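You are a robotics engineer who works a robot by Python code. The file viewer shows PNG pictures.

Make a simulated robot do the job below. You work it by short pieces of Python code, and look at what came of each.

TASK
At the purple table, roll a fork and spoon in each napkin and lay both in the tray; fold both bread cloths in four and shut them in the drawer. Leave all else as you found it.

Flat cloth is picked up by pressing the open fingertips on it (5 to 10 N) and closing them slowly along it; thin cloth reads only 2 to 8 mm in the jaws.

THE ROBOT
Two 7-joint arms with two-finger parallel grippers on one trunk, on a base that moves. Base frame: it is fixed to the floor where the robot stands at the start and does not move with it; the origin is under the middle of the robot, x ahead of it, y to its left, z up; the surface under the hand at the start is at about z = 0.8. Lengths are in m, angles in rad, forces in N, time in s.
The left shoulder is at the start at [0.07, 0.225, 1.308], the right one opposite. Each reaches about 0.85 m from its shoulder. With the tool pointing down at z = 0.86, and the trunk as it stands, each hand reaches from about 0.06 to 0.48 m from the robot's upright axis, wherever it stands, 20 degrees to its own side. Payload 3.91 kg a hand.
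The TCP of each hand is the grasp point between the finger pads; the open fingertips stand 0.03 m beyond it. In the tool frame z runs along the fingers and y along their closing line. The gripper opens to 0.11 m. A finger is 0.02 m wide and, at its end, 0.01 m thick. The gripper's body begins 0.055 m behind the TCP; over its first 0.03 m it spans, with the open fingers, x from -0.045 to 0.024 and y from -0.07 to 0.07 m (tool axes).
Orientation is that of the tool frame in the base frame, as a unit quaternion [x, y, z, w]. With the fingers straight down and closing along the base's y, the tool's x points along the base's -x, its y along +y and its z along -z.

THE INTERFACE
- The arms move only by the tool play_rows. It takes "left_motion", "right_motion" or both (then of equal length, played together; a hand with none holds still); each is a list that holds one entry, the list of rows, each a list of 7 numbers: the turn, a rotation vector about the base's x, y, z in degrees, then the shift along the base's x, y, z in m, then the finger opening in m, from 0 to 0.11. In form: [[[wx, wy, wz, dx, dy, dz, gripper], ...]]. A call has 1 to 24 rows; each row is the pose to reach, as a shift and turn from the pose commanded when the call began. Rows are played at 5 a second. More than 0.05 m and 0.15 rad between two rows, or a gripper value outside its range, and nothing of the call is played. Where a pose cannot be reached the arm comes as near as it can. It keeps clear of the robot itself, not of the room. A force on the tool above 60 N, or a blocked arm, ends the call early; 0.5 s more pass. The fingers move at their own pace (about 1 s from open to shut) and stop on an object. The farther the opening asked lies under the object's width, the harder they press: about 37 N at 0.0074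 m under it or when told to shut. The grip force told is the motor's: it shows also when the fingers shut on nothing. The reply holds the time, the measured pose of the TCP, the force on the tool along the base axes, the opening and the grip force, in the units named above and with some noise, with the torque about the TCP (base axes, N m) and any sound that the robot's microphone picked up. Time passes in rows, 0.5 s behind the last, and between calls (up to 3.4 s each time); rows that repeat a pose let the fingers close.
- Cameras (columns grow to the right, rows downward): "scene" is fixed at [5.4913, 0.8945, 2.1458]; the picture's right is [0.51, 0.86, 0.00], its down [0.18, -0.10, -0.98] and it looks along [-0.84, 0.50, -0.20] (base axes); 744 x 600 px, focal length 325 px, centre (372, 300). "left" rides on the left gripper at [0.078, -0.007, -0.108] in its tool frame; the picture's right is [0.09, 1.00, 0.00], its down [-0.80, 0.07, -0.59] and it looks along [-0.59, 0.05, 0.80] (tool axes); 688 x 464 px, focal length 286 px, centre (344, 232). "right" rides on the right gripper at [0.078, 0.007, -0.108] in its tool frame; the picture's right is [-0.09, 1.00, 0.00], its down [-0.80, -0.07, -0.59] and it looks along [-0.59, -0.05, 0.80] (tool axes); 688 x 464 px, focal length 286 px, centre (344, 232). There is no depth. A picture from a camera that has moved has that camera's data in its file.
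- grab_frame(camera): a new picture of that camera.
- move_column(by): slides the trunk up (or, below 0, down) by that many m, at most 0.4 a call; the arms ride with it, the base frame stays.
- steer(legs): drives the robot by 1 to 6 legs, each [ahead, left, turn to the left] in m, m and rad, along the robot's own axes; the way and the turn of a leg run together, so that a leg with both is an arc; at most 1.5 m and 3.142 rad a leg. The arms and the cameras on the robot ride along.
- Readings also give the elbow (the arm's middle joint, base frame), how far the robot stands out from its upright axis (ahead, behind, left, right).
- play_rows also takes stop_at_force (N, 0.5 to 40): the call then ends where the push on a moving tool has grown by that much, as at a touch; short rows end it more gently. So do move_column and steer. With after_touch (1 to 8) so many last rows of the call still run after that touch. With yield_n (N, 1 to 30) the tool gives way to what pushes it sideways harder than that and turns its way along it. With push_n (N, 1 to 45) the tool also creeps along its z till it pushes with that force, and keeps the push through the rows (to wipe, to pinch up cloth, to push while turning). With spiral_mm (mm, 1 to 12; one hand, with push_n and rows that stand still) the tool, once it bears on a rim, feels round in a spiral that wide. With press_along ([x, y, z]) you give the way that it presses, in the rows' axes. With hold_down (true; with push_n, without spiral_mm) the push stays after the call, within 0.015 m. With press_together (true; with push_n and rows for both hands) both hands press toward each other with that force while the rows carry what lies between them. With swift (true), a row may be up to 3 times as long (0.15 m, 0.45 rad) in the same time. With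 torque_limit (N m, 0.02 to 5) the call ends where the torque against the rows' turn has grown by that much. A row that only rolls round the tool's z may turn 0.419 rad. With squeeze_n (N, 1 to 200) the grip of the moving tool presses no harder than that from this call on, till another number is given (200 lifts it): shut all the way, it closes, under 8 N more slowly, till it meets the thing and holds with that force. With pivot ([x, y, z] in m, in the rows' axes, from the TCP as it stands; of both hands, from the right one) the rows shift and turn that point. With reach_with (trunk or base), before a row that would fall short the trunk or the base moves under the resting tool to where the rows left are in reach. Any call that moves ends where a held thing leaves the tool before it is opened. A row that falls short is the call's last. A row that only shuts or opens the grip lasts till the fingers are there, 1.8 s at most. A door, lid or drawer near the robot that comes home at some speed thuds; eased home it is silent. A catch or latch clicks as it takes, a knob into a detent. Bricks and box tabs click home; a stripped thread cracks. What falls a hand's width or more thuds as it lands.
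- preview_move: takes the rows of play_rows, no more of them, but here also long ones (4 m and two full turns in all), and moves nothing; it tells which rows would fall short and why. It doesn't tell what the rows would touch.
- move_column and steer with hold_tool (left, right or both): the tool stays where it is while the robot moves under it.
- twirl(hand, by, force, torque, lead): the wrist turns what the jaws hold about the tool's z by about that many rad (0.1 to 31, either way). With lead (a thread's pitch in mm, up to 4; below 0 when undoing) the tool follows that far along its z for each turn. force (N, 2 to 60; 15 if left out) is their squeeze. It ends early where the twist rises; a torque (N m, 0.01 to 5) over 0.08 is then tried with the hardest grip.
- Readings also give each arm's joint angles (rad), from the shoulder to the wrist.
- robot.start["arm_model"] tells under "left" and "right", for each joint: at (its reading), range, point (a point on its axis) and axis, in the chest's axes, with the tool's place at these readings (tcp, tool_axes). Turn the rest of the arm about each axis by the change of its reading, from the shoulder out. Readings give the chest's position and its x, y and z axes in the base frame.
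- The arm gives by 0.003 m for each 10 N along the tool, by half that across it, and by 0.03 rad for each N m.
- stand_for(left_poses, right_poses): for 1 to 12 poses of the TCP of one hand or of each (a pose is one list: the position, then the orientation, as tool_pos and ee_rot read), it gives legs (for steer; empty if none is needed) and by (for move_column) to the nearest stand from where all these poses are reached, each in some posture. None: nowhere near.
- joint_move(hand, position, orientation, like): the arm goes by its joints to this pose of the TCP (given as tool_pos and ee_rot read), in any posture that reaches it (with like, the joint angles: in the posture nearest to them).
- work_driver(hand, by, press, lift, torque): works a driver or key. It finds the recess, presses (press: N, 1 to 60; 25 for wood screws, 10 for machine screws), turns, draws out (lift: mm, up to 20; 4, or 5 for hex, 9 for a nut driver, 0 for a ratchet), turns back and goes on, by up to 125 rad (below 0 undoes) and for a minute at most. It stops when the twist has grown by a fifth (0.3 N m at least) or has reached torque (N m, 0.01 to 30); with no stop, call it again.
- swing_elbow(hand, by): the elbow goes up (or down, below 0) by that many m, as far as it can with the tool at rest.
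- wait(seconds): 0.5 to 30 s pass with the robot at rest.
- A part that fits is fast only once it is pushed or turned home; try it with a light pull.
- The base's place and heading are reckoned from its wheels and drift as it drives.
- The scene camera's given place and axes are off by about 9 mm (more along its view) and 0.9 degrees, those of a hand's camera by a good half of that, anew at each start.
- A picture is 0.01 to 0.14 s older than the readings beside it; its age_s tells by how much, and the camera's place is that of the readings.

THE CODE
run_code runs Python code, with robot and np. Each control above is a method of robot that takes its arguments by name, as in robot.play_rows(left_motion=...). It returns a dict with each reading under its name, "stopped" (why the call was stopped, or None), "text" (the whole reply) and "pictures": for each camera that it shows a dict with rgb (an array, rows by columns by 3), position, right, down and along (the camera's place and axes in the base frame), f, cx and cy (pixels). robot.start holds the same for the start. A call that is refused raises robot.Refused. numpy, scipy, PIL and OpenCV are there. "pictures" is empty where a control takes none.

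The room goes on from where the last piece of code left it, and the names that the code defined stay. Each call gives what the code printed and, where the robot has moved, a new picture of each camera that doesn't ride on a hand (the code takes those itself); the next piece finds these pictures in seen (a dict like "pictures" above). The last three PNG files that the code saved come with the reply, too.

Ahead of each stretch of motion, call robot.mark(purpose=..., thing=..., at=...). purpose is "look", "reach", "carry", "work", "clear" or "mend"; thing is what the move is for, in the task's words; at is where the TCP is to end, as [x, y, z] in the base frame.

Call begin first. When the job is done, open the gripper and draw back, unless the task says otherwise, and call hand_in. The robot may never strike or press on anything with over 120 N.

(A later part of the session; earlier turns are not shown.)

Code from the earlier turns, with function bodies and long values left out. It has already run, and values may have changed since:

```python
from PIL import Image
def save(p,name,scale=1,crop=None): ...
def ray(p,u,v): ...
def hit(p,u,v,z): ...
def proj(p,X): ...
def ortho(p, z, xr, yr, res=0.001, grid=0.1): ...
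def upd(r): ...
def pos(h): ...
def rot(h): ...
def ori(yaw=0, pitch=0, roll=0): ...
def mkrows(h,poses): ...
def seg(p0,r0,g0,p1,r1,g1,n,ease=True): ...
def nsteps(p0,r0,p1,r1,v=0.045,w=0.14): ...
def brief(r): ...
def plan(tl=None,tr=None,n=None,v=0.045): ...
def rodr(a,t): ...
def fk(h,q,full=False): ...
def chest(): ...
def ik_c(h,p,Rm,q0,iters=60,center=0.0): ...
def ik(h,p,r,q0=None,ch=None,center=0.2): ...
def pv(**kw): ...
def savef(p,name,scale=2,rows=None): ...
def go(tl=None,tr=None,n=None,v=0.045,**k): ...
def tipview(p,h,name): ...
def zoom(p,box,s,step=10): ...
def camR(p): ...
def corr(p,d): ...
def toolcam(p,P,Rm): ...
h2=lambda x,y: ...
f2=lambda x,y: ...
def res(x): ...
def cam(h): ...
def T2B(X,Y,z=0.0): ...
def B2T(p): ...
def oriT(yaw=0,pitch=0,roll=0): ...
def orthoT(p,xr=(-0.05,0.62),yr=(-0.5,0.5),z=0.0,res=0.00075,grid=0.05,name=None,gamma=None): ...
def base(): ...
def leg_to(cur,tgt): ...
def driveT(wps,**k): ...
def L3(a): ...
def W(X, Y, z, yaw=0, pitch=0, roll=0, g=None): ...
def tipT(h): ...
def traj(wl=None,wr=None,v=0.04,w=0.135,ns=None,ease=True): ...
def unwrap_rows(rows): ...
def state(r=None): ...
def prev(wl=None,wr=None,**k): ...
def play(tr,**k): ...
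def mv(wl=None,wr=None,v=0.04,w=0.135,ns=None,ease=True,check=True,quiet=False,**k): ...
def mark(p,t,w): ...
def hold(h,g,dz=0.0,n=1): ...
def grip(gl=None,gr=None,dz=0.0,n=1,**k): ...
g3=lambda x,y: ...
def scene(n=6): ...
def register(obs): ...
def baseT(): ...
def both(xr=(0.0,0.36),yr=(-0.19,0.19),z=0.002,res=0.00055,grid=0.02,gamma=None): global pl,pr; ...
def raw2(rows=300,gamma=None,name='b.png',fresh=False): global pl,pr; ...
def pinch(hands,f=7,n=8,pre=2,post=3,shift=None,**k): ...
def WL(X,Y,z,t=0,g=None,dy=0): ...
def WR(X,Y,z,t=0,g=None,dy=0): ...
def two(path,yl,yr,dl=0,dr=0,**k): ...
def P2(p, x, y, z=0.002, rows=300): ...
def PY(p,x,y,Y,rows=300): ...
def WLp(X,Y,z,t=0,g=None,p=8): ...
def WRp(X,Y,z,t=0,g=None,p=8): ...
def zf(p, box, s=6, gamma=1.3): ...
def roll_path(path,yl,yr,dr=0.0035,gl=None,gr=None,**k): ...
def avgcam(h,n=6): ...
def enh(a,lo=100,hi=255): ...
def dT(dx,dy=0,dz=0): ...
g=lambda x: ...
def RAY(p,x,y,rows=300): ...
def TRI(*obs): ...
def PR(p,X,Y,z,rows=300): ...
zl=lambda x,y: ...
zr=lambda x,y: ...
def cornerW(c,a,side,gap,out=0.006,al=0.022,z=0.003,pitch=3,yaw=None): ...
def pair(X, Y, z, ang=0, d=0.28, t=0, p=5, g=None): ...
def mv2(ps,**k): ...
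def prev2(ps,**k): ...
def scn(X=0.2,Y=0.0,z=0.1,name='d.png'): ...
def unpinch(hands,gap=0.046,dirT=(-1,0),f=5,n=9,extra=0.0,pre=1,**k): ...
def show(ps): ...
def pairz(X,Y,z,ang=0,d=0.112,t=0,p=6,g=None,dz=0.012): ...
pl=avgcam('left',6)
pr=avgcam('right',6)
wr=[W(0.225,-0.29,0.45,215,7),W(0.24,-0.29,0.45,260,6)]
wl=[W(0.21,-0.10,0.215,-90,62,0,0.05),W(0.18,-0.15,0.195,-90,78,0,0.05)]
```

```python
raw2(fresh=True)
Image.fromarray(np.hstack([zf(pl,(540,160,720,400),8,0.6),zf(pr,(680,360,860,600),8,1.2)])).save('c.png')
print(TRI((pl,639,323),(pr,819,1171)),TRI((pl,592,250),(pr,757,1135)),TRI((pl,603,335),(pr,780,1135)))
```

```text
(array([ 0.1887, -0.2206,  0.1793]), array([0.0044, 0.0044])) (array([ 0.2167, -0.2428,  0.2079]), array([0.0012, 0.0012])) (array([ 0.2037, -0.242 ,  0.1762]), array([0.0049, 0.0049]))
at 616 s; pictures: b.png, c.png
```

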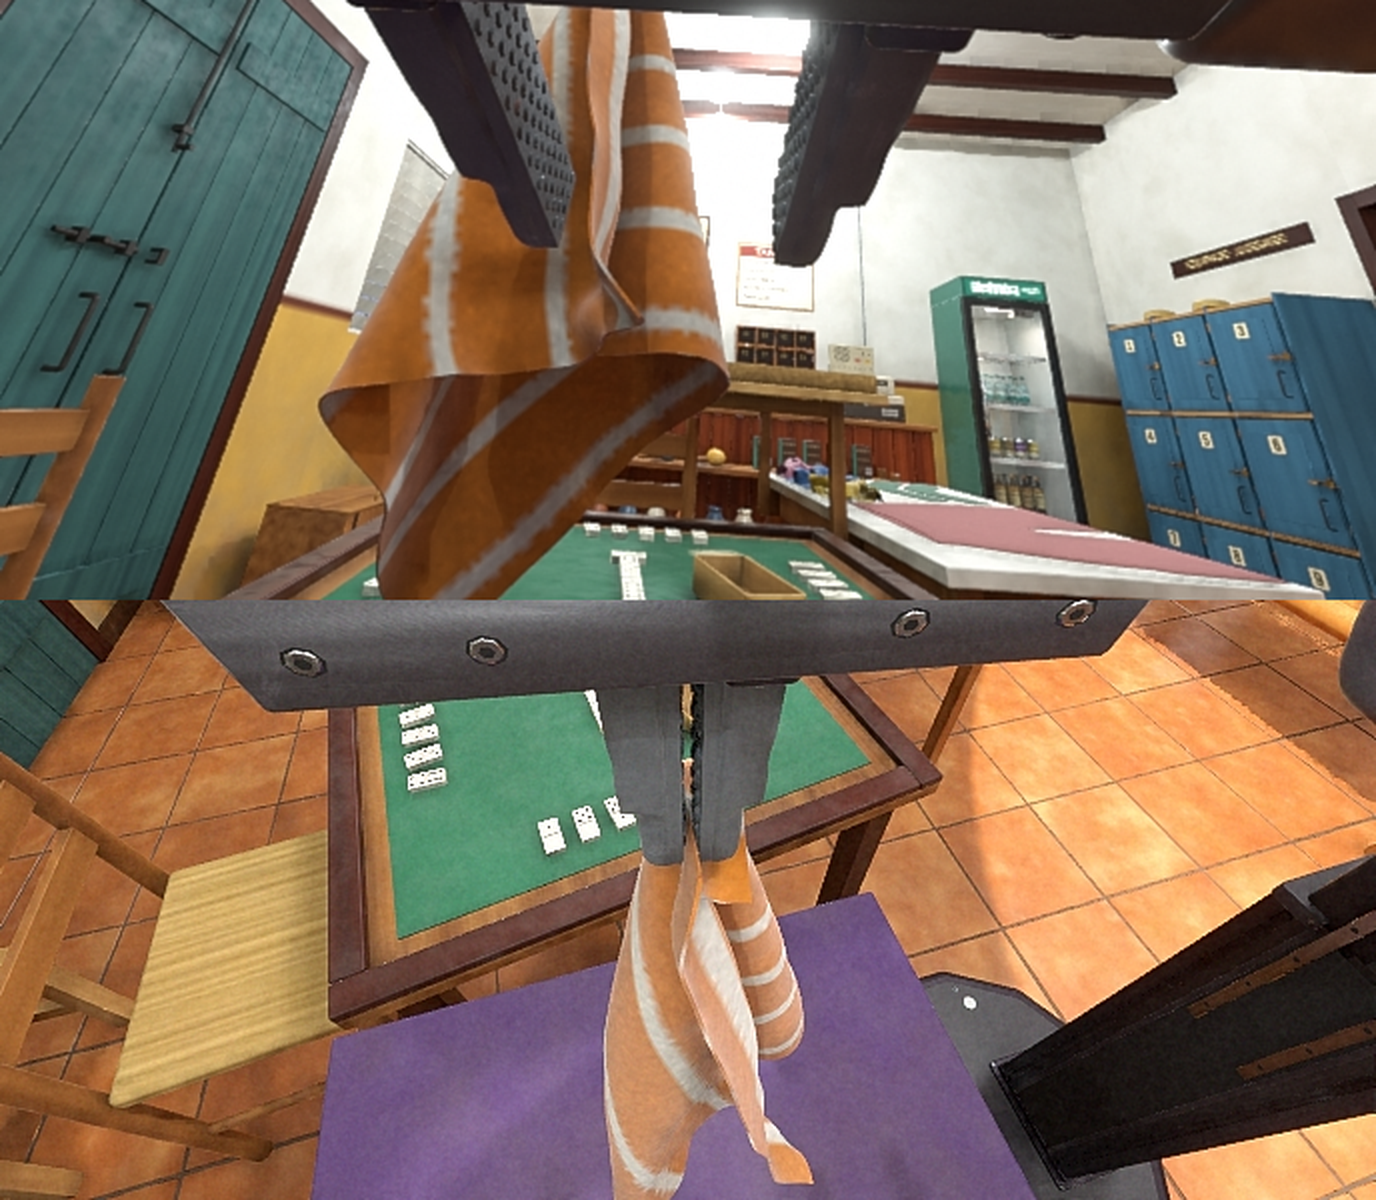

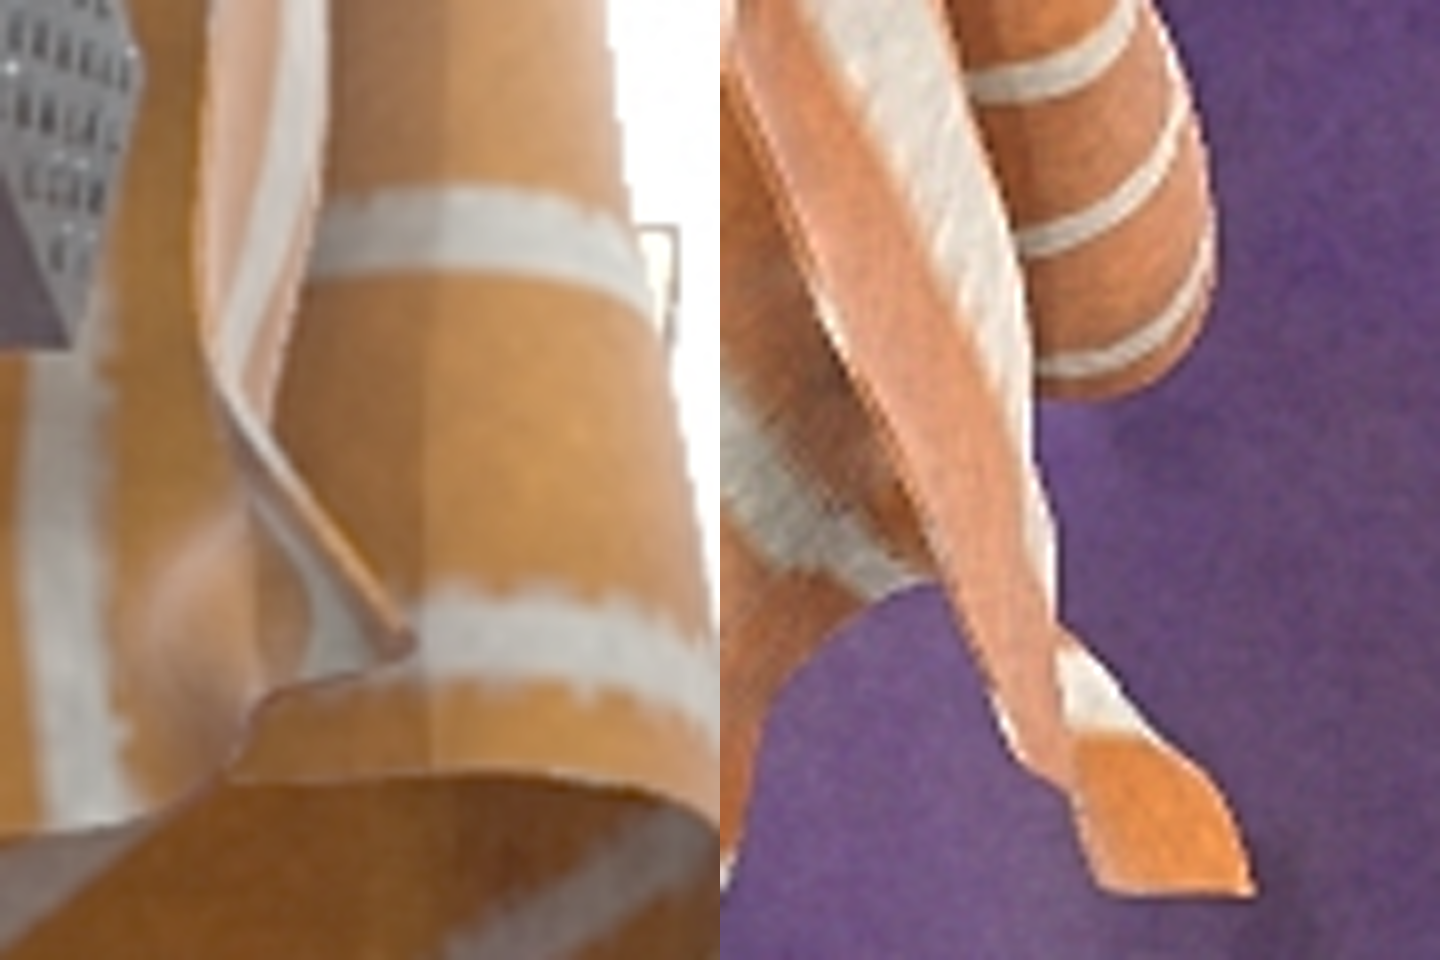

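```python
print(TRI((pl,641,321),(pr,814,1184)),TRI((pl,598,262),(pr,777,1180)),TRI((pl,593,235),(pr,755,1150)))
wl=[W(0.199,-0.195,0.203,-90,78,0,0.044),W(0.203,-0.238,0.197,-90,78,0,0.04)]
mark('reach','orange bread cloth',wl[-1])
mv(wl,None,v=0.015)
raw2(fresh=True)
```

```text
(array([ 0.1906, -0.2163,  0.179 ]), array([0.0014, 0.0014])) (array([ 0.2109, -0.2225,  0.1989]), array([0.0001, 0.0001])) (array([ 0.2182, -0.2369,  0.2124]), array([0.0011, 0.0011]))
t=617.6 stop=None
 l tip=[0.2033, -0.2382, 0.197] ypr=[-89.9, 78.3, -0.2] F=[-4.1, 1.5, 2.5] gap=0.0390 grip=0.1 q=[1.04, 0.84, -1.77, 1.63, -0.04, 0.67, 0.87]
 r tip=[0.2399, -0.2886, 0.4502] ypr=[-100.2, 6.2, -0.0] F=[-1.5, 0.2, -1.1] gap=0.0027 grip=22.8 q=[2.55, 0.09, -2.29, 1.6, -1.13, 0.95, -1.65]
 note: ['stops so far: 1']
at 618 s; pictures: scene, b.png
```

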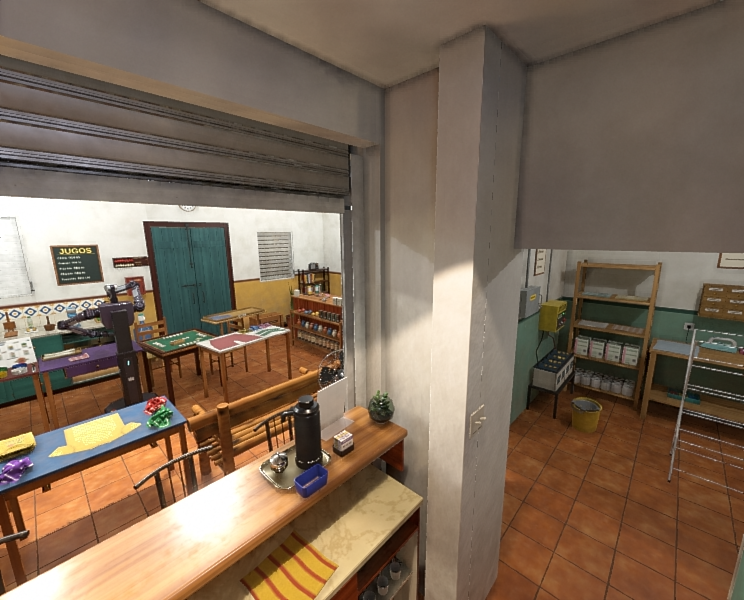

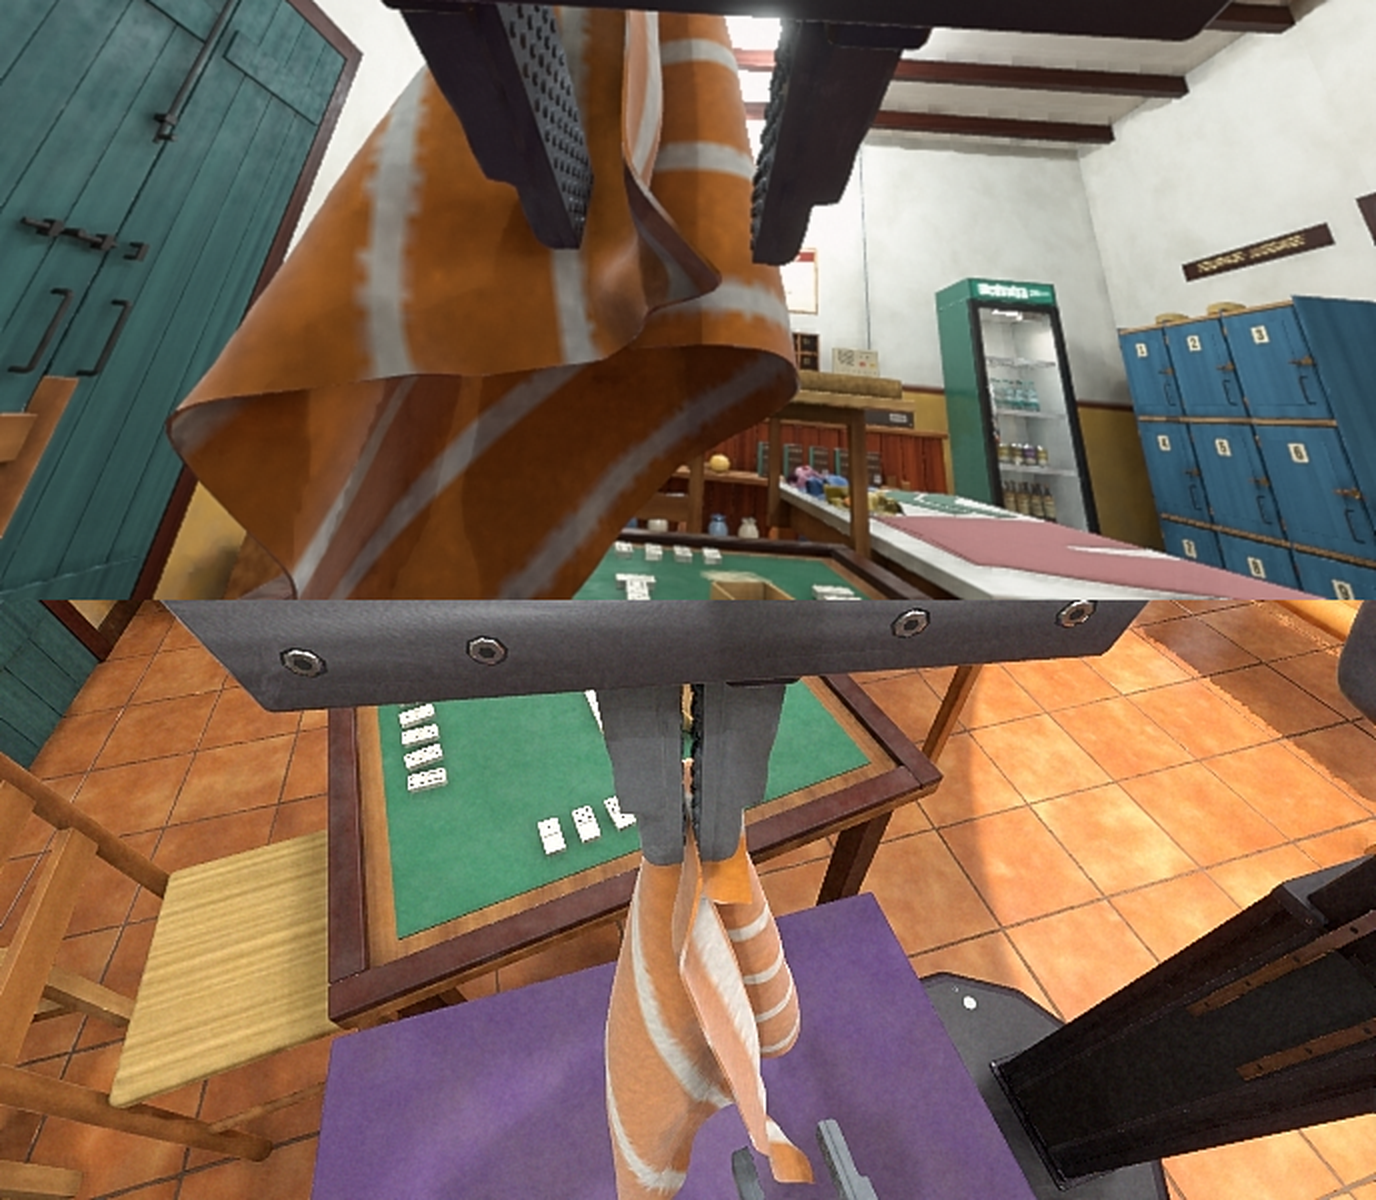

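```python
mv([W(0.206,-0.243,0.194,-90,78,0,0.03),W(0.206,-0.243,0.194,-90,78,0,0.0),W(0.206,-0.243,0.194,-90,78,0,0.0)],None,ns=[2,3,2],ease=False)
raw2(fresh=True)
```

```text
t=620.1 stop=None
 l tip=[0.2061, -0.2427, 0.1938] ypr=[-90.5, 77.8, 0.4] F=[-3.3, 1.1, 3.0] gap=0.0021 grip=22.7 q=[1.04, 0.82, -1.76, 1.61, -0.05, 0.66, 0.87]
 r tip=[0.2399, -0.2886, 0.4501] ypr=[-100.2, 6.2, -0.0] F=[-1.4, 0.2, -1.0] gap=0.0027 grip=22.5 q=[2.55, 0.09, -2.29, 1.6, -1.13, 0.95, -1.65]
 note: ['stops so far: 1']
at 620 s; pictures: scene, b.png
```

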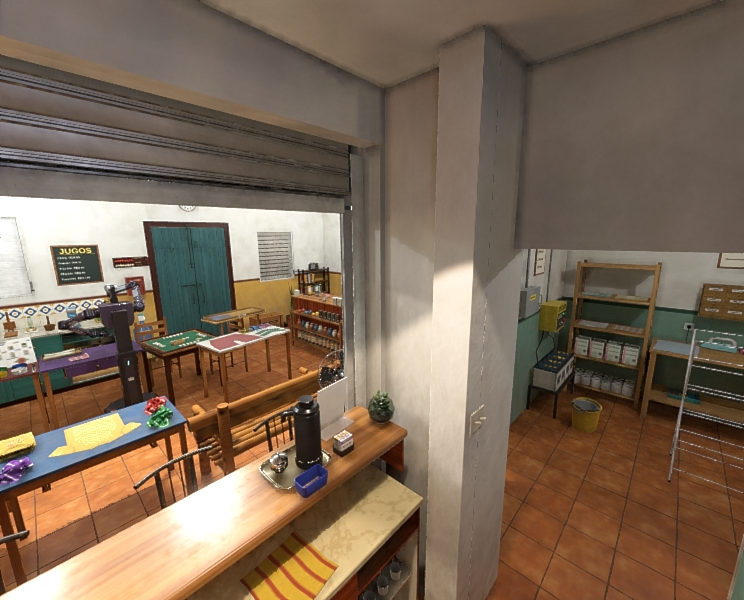

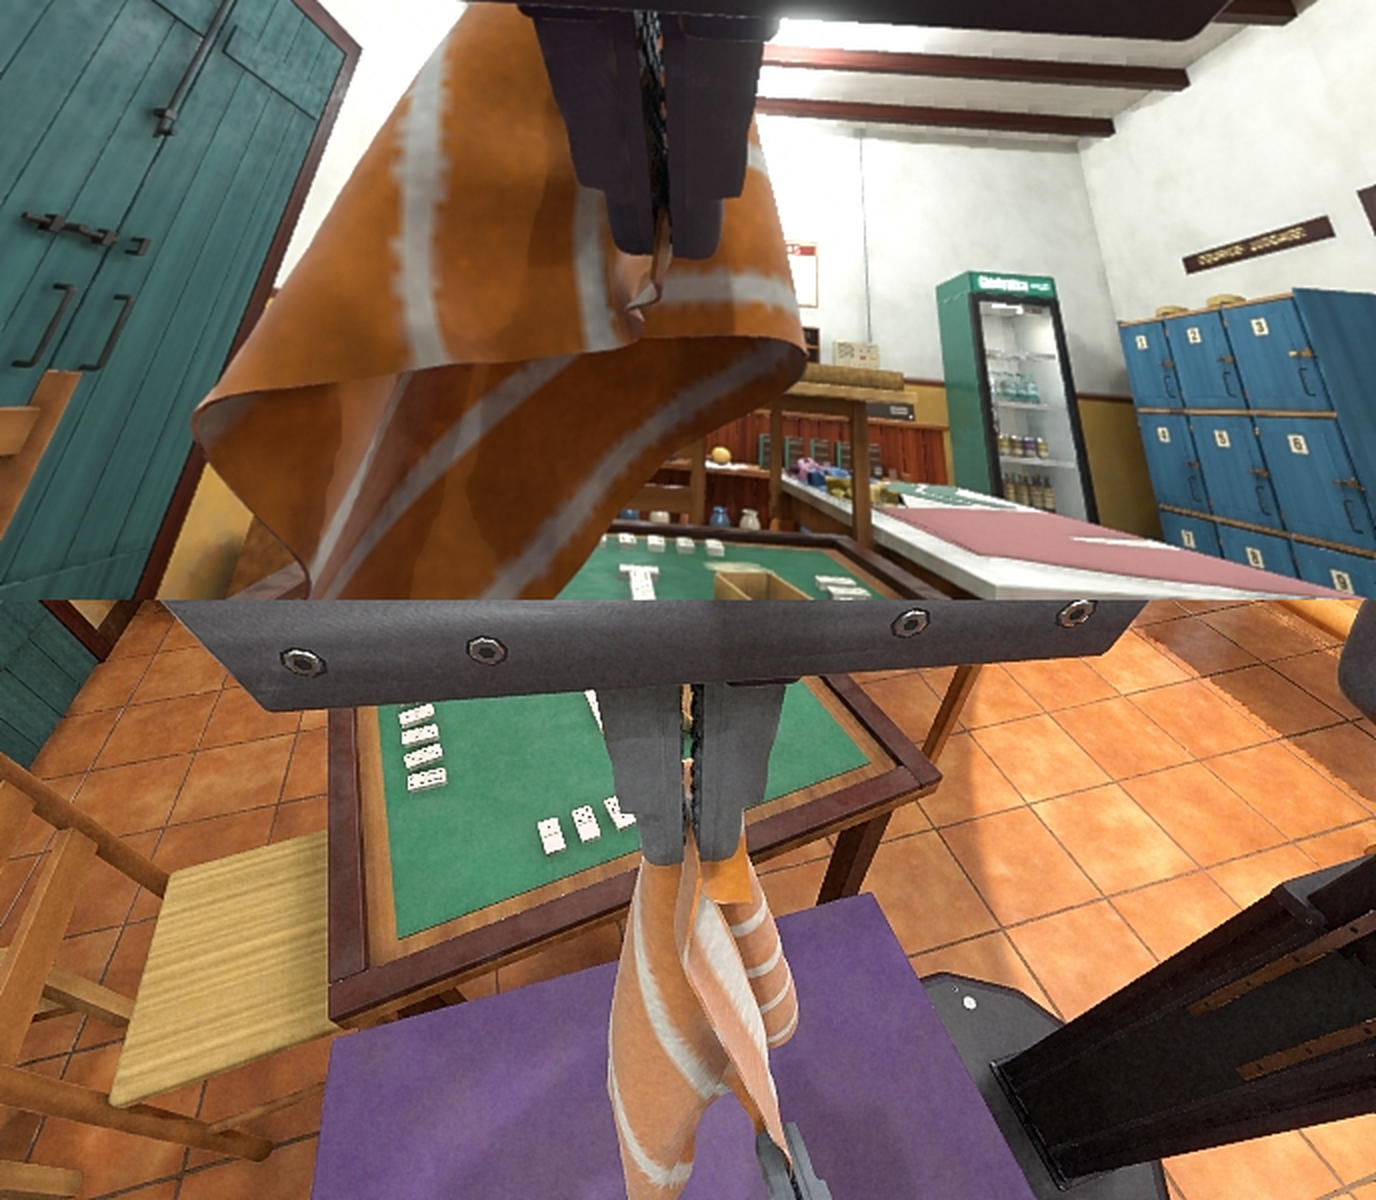

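```python
def pairO(X,Y,z,ang=-12,d=0.259,t=0,yr=330,pr_=0,pl_=6,gl=None,gr=None,dzr=0.0):
    a=pair(X,Y,z,ang,d,t,pl_,gl); u=np.array([-np.sin(np.radians(ang)),np.cos(np.radians(ang))])*d/2
    return [a[0],W(X-u[0],Y-u[1],z+dzr,yr,pr_,0,gr)]
pre=[[W(0.18,-0.13,0.22,-92,52,0),W(0.197,-0.295,0.418,285,4)],[W(0.155,-0.055,0.27,-97,28,0),W(0.132,-0.288,0.379,310,0)],pairO(0.10,-0.156,0.325,t=-8,pr_=-4)]
e=np.array([np.cos(np.radians(-12)),np.sin(np.radians(-12))])
def PO(s,z,**k): c=np.array([0.10,-0.156])+e*s; return pairO(c[0],c[1],z,**k)
lay=[PO(0.02,0.305,t=-6),PO(0.08,0.25),PO(0.15,0.175),PO(0.22,0.115,t=6,pr_=5)]
back=[PO(0.16,0.135),PO(0.10,0.11),PO(0.05,0.06,t=10,pr_=8),PO(0.03,0.012,t=22,pr_=8)]
show(pre); show(pre+lay); show(pre+lay+back)
```

```text
every row is in reach
every row is in reach
every row is in reach
at 620 s; pictures: scene
```

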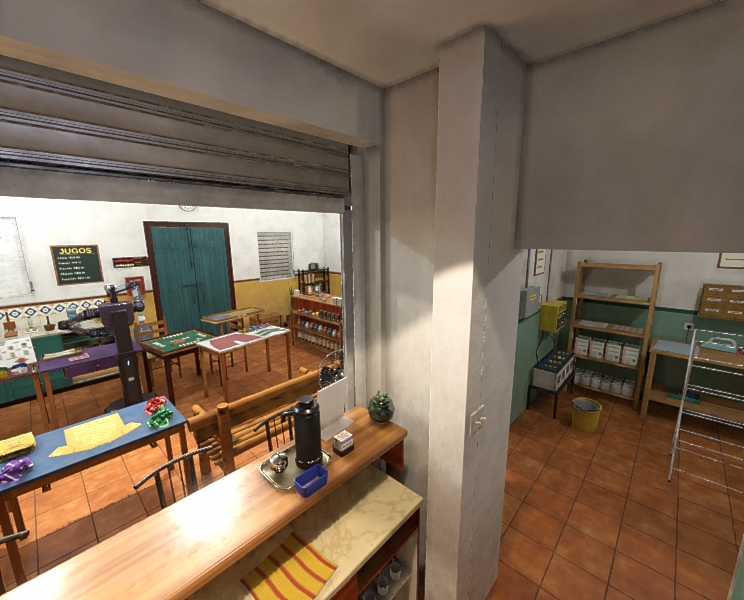

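```python
mark('work','orange bread cloth',pre[-1][0])
mv2(pre,v=0.03,w=0.11)
raw2(fresh=True); scn(0.2,-0.15,0.15)
```

```text
t=624.0 stop=None
 l tip=[0.1268, -0.031, 0.3247] ypr=[-100.9, 6.0, -7.8] F=[-0.9, 1.7, 0.2] gap=0.0021 grip=22.3 q=[2.09, 0.92, -1.95, 2.14, -1.42, 0.45, 0.99]
 r tip=[0.0728, -0.283, 0.3249] ypr=[-30.1, -4.7, -0.2] F=[-1.1, 0.6, -0.4] gap=0.0027 grip=23.4 q=[2.47, 0.37, -2.18, 2.31, -0.79, 0.52, -2.3]
 note: ['stops so far: 1']
at 627 s; pictures: scene, b.png, d.png
```

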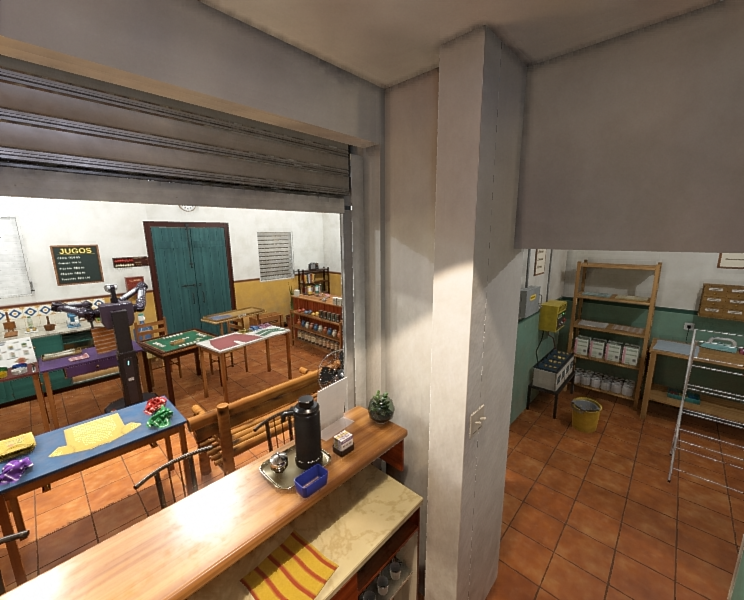

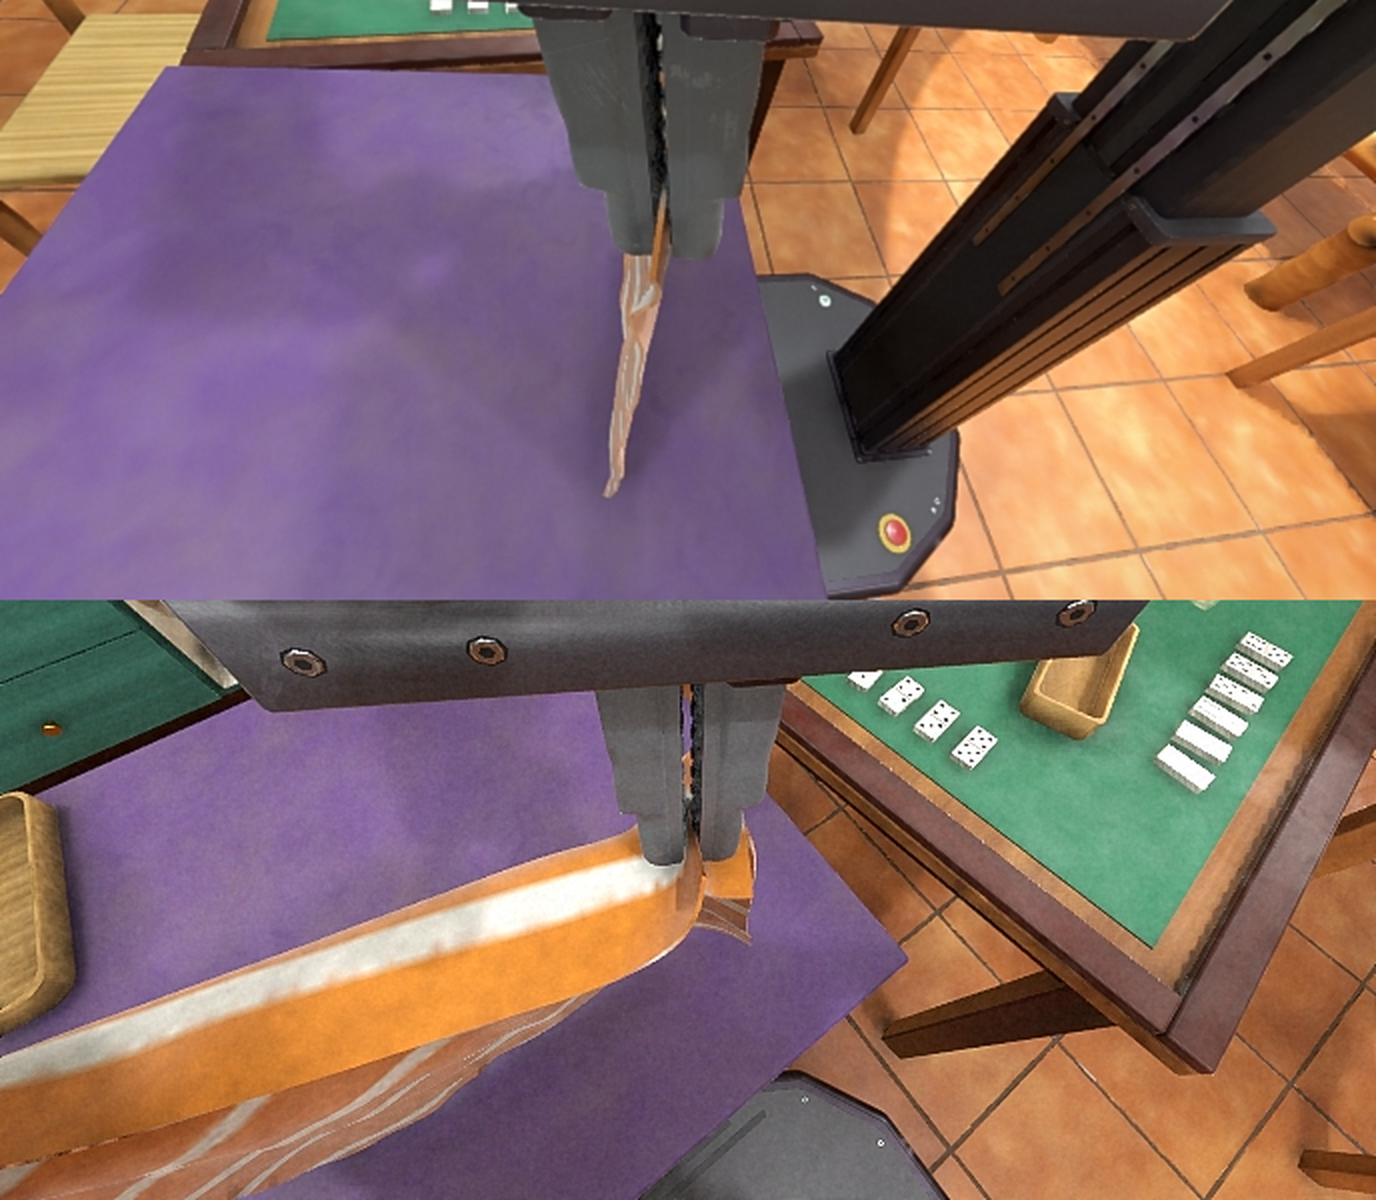

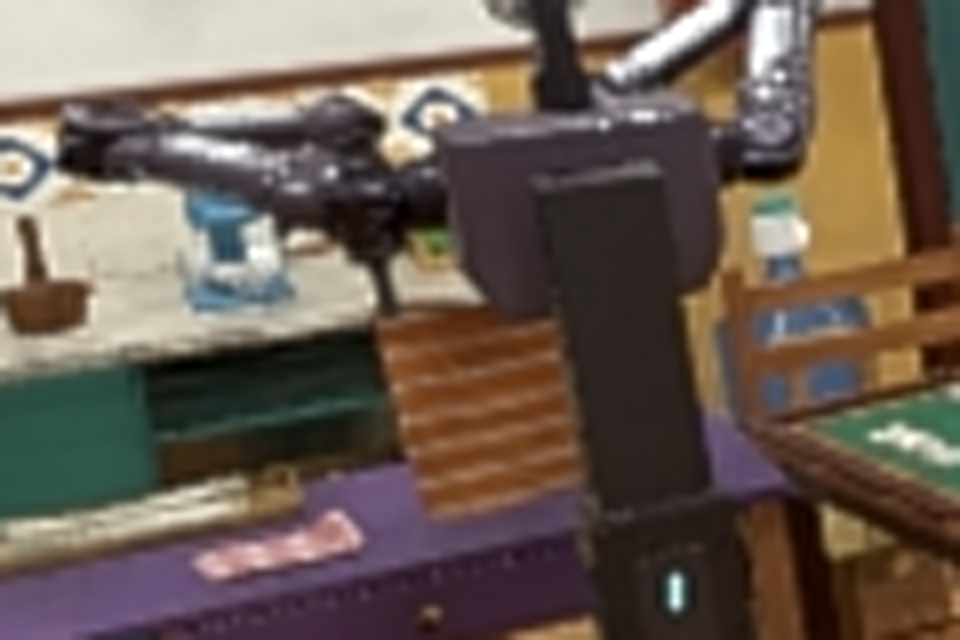

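```python
lay=[PO(0.045,0.295,t=-5,yr=338),PO(0.10,0.245,yr=342),PO(0.165,0.175,yr=342),PO(0.225,0.115,t=6,pr_=5,yr=342)]
print(prev2(lay)[1][:300])
mark('work','orange bread cloth',lay[-1][0])
mv2(lay,v=0.022)
both(xr=(0.0,0.42),yr=(-0.42,0.04),res=0.00068)
raw2()
```

```text
every row is in reach
t=630.5 stop=None
 l tip=[0.3472, -0.0761, 0.1143] ypr=[-102.8, 5.9, 5.8] F=[-2.8, 0.4, 0.2] gap=0.0021 grip=22.1 q=[1.59, 0.4, -2.15, 1.22, -0.88, 0.22, 0.68]
 r tip=[0.2944, -0.3294, 0.1149] ypr=[-17.7, 5.5, 0.1] F=[-2.2, -0.1, -0.4] gap=0.0027 grip=23.0 q=[1.84, 0.11, -2.56, 1.48, -0.64, 0.24, -3.0]
 note: ['stops so far: 1']
at 631 s; pictures: scene, a.png, b.png
```

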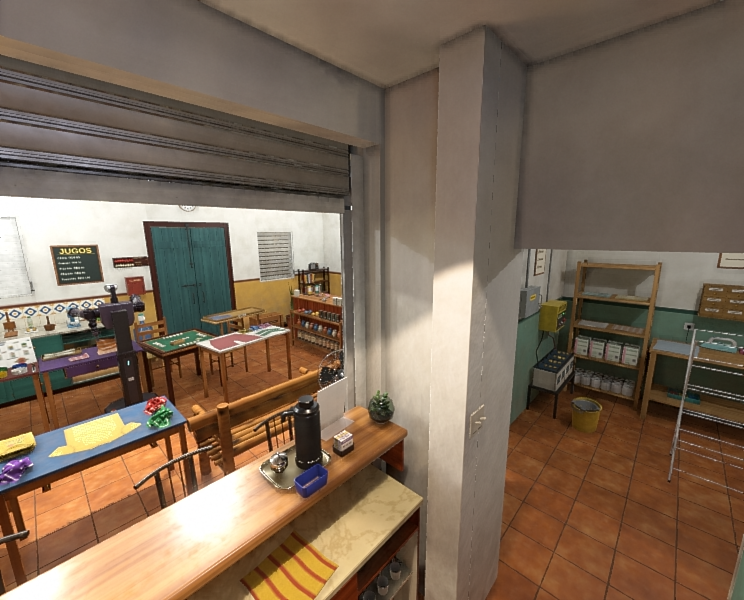

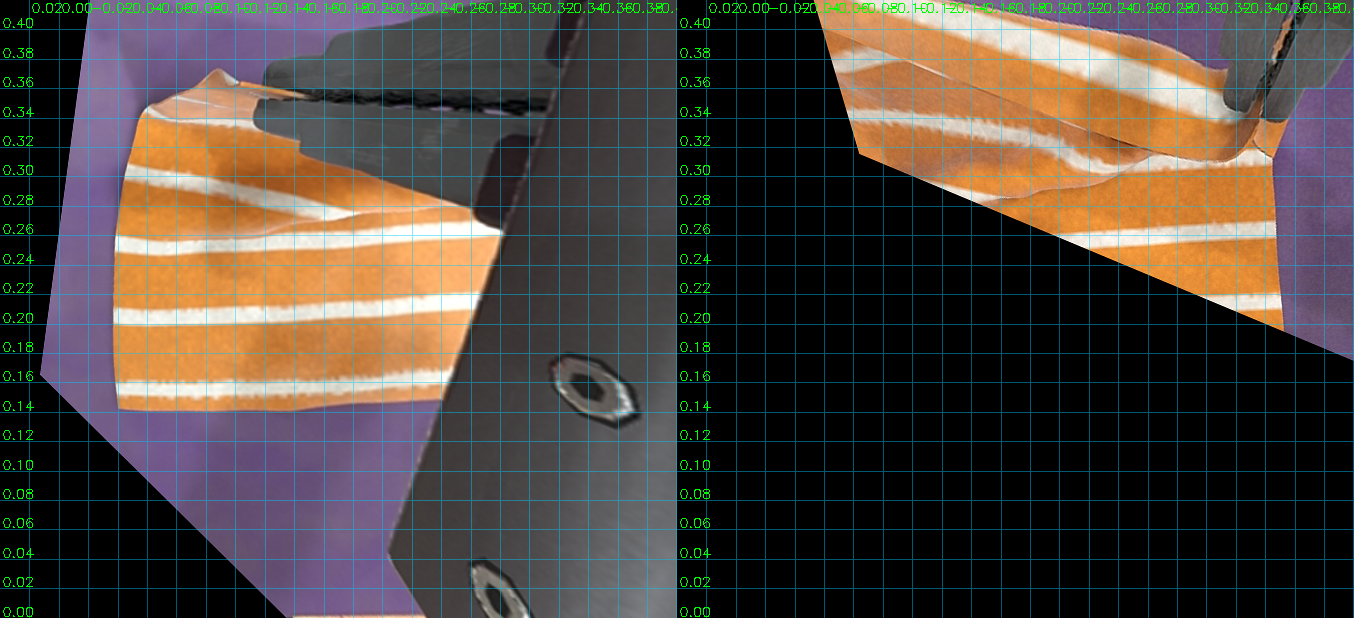

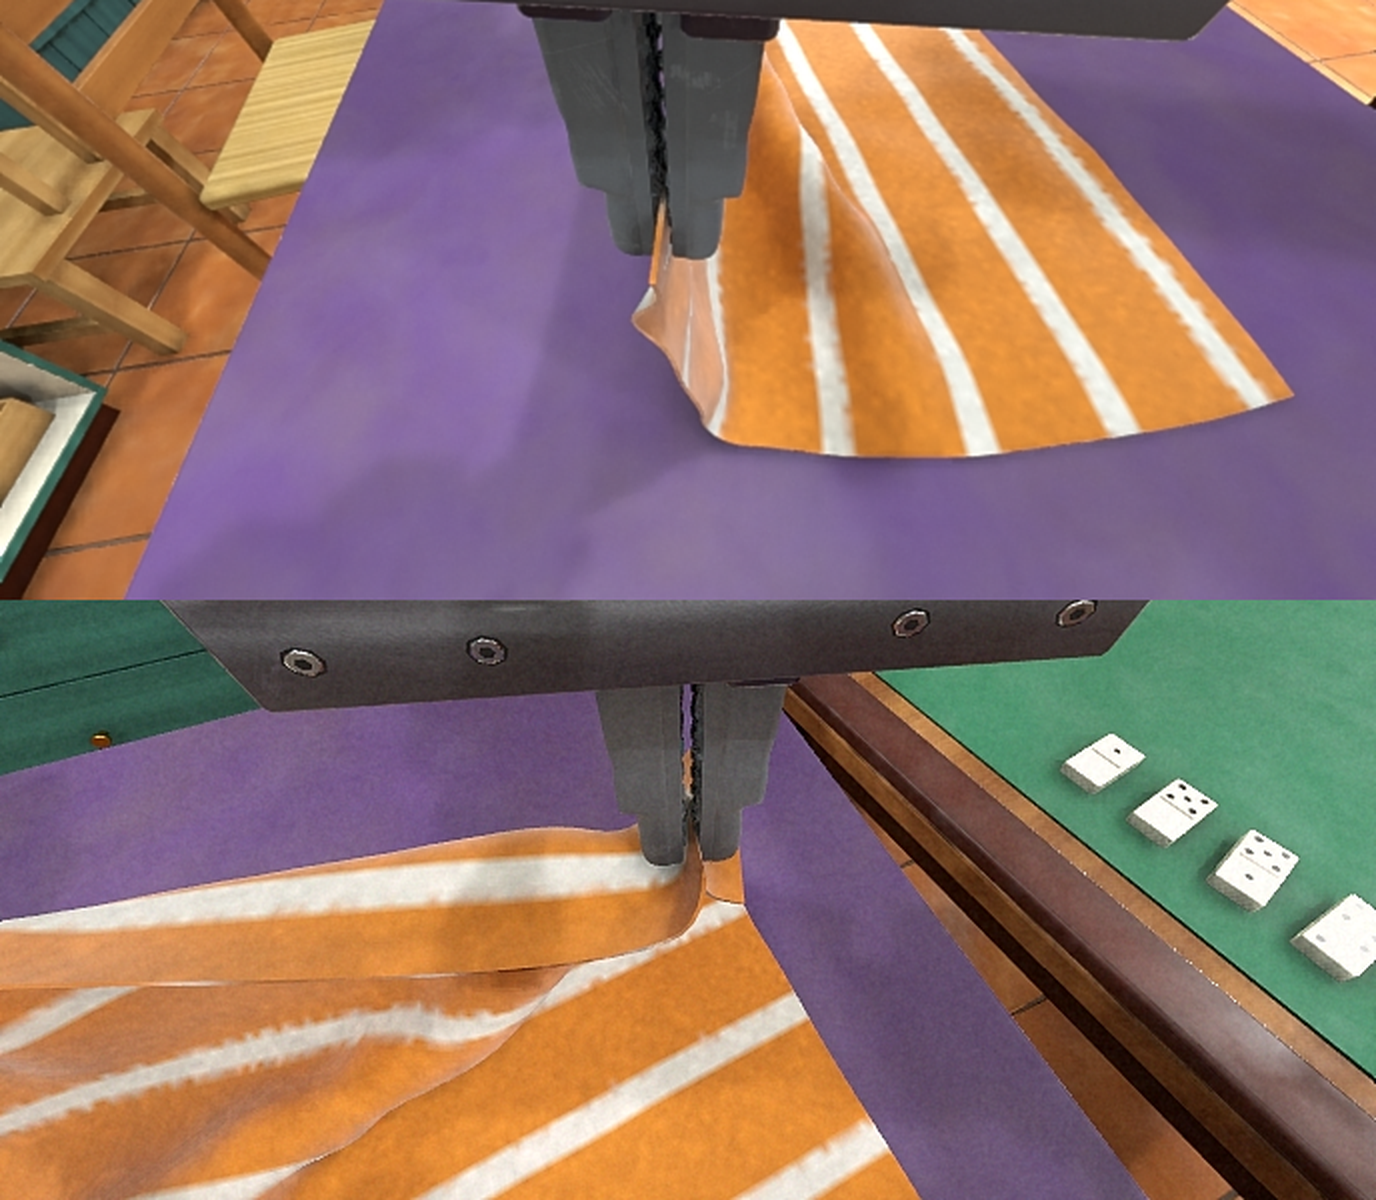

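```python
back=[pairO(0.305,-0.194,0.135,-4,0.26,3,342,3),pairO(0.25,-0.189,0.122,1,0.261,4,343,3),pairO(0.20,-0.187,0.075,2.5,0.261,10,346,4),pairO(0.174,-0.187,0.022,3,0.261,20,348,4)]
print(prev2(back)[1][:300])
mark('work','orange bread cloth',back[-1][0])
mv2(back,v=0.018)
both(xr=(0.08,0.38),yr=(-0.41,0.0),res=0.0006,z=0.003)
raw2()
```

```text
every row is in reach
t=634.1 stop=None
 l tip=[0.1667, -0.0557, 0.023] ypr=[-89.0, 5.5, 20.1] F=[-2.1, 0.2, 0.9] gap=0.0021 grip=22.3 q=[1.27, 0.82, -2.17, 1.9, -0.48, -0.66, 0.83]
 r tip=[0.1811, -0.3175, 0.022] ypr=[-12.2, 3.8, 0.3] F=[0.4, -0.5, -0.1] gap=0.0027 grip=22.1 q=[1.64, 0.11, -2.56, 1.64, -0.59, -0.06, -3.0]
 note: ['stops so far: 1']
at 634 s; pictures: scene, a.png, b.png
```

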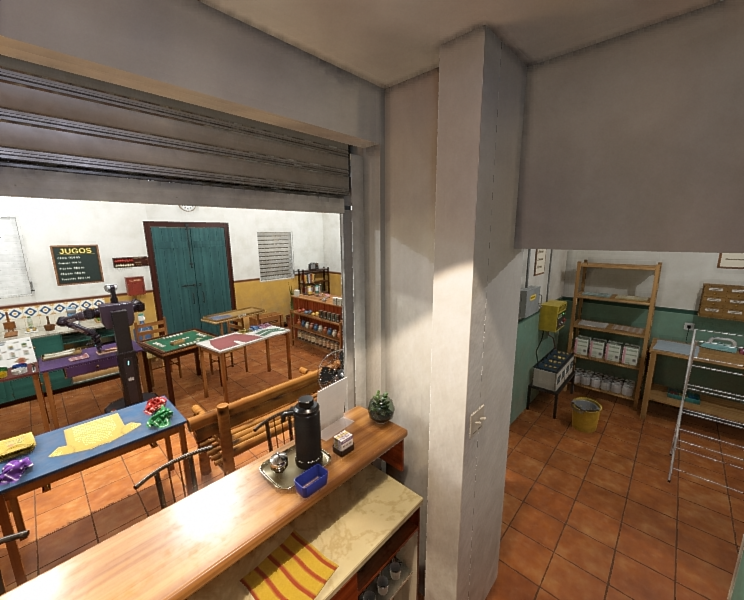

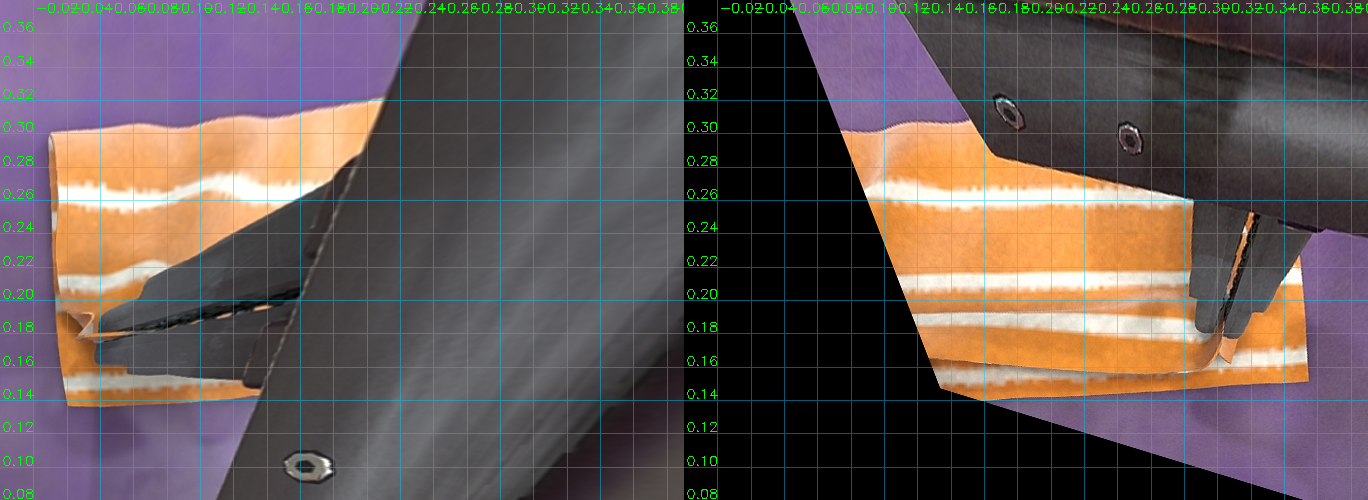

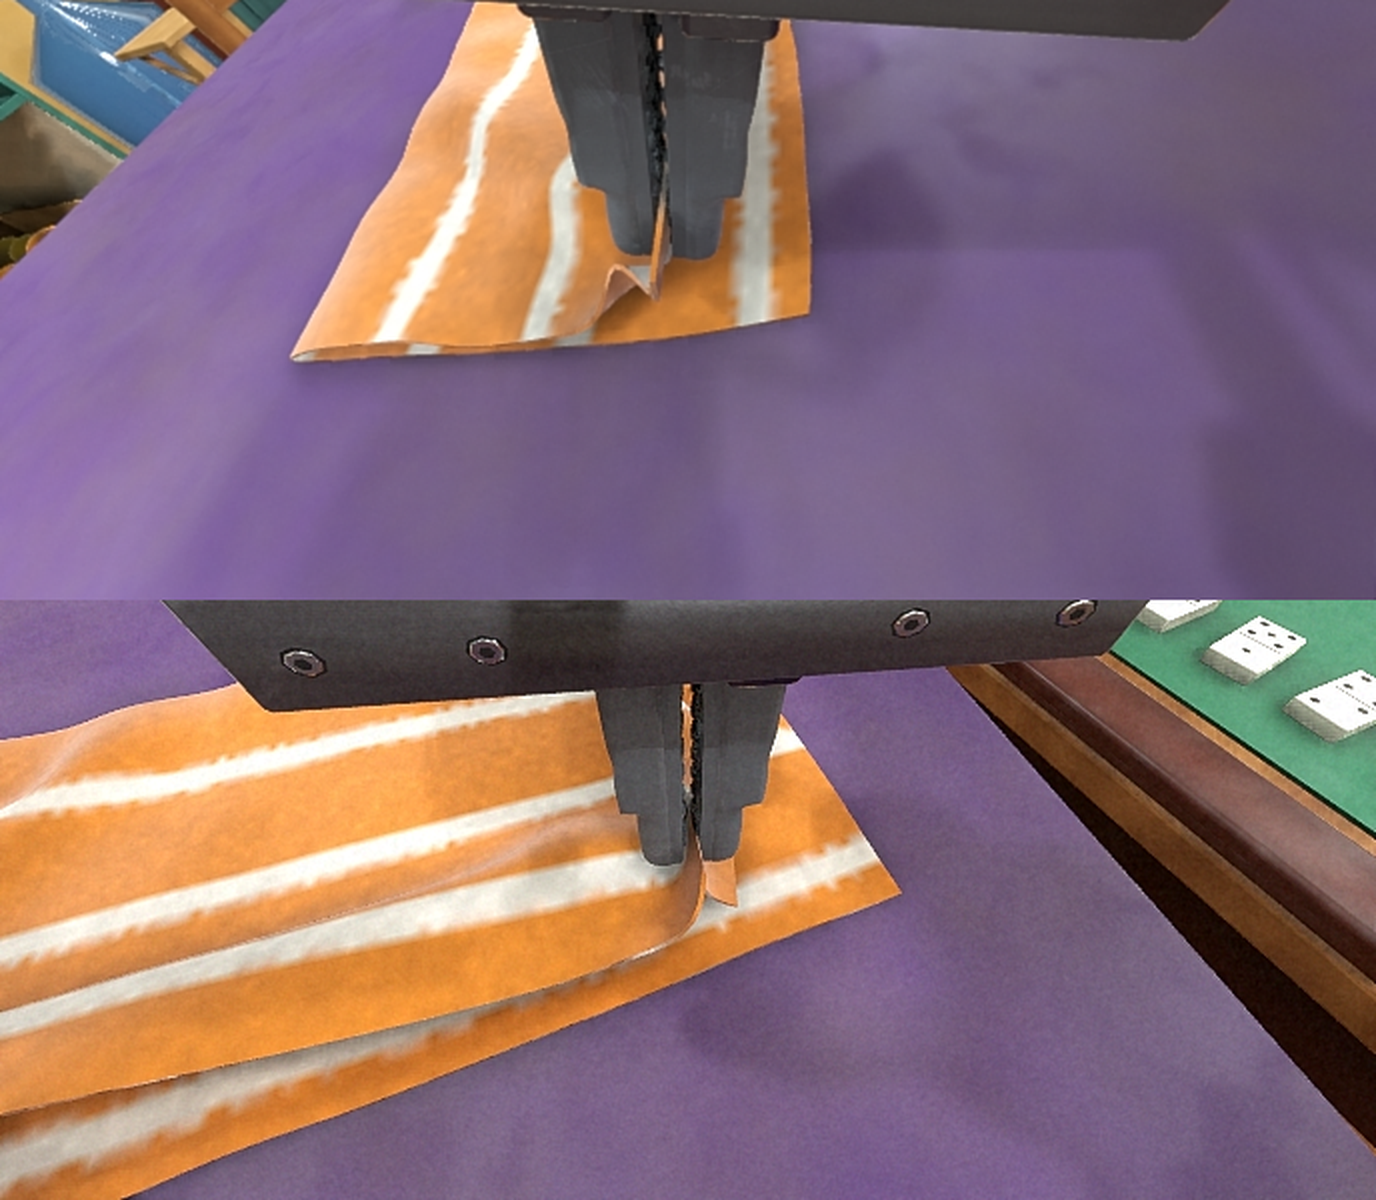

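```python
wl=[WLp(0.156,-0.056,0.017,22,None,5),WLp(0.155,-0.056,0.011,25,None,5)]
wr=[W(0.171,-0.324,0.016,348,3),W(0.171,-0.318,0.0055,348,2)]
mv(wl,wr,v=0.006,ease=False)
raw2(fresh=True)
```

```text
NOT PLAYED: right hand would fall short: row 5 (row 5: joint 3, 7 at its end (1 is at the shoulder); short by 0.006 m and 0.017 rad; another posture of the arm reaches the last pose; with reach_with the robot looks for a place from which the rows are in reach)
Traceback (most recent call last):
  File "code217", line 3, in <module>
    mv(wl,wr,v=0.006,ease=False)
    ~~^^^^^^^^^^^^^^^^^^^^^^^^^^
  File "code14", line 60, in mv
    if 'every row is in reach' not in t: print('NOT PLAYED:',t); raise RuntimeError('reach')
                                                                 ^^^^^^^^^^^^^^^^^^^^^^^^^^^
RuntimeError: reach
at 634 s; pictures: scene
```

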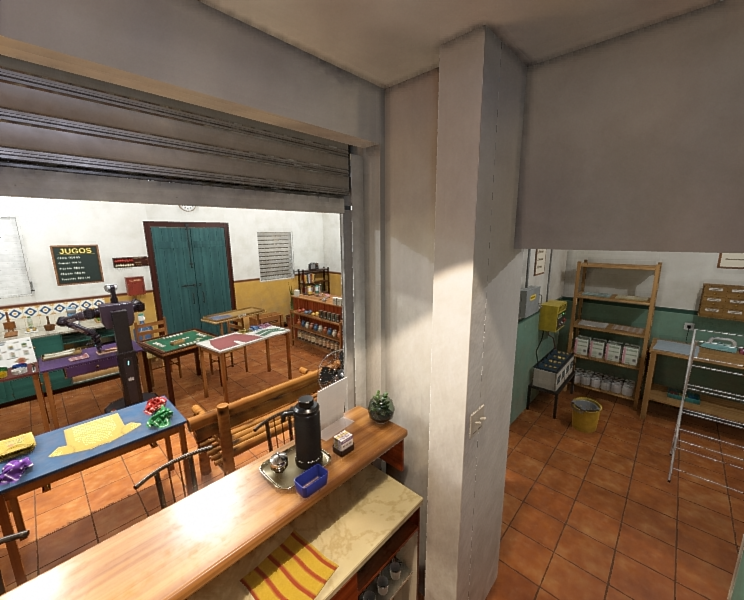

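```python
wr=[W(0.171,-0.324,0.016,345,4),W(0.171,-0.318,0.0055,343,4)]
print(prev(wl+[wl[-1]],wr+[W(0.170,-0.340,0.005,341,4)])[1][:200])
mv(wl,wr,v=0.006,ease=False)
raw2(fresh=True)
```

```text
every row is in reach
t=635.6 stop=None
 l tip=[0.1547, -0.0563, 0.0113] ypr=[-92.0, 4.8, 25.1] F=[-3.3, 1.2, 1.0] gap=0.0021 grip=22.0 q=[1.16, 0.86, -2.17, 1.92, -0.26, -0.77, 0.6]
 r tip=[0.1704, -0.3181, 0.006] ypr=[-16.9, 4.0, -0.1] F=[-0.1, -0.9, 1.1] gap=0.0027 grip=22.7 q=[1.58, 0.11, -2.56, 1.61, -0.6, -0.1, -2.93]
 note: ['stops so far: 1']
at 636 s; pictures: scene, b.png
```

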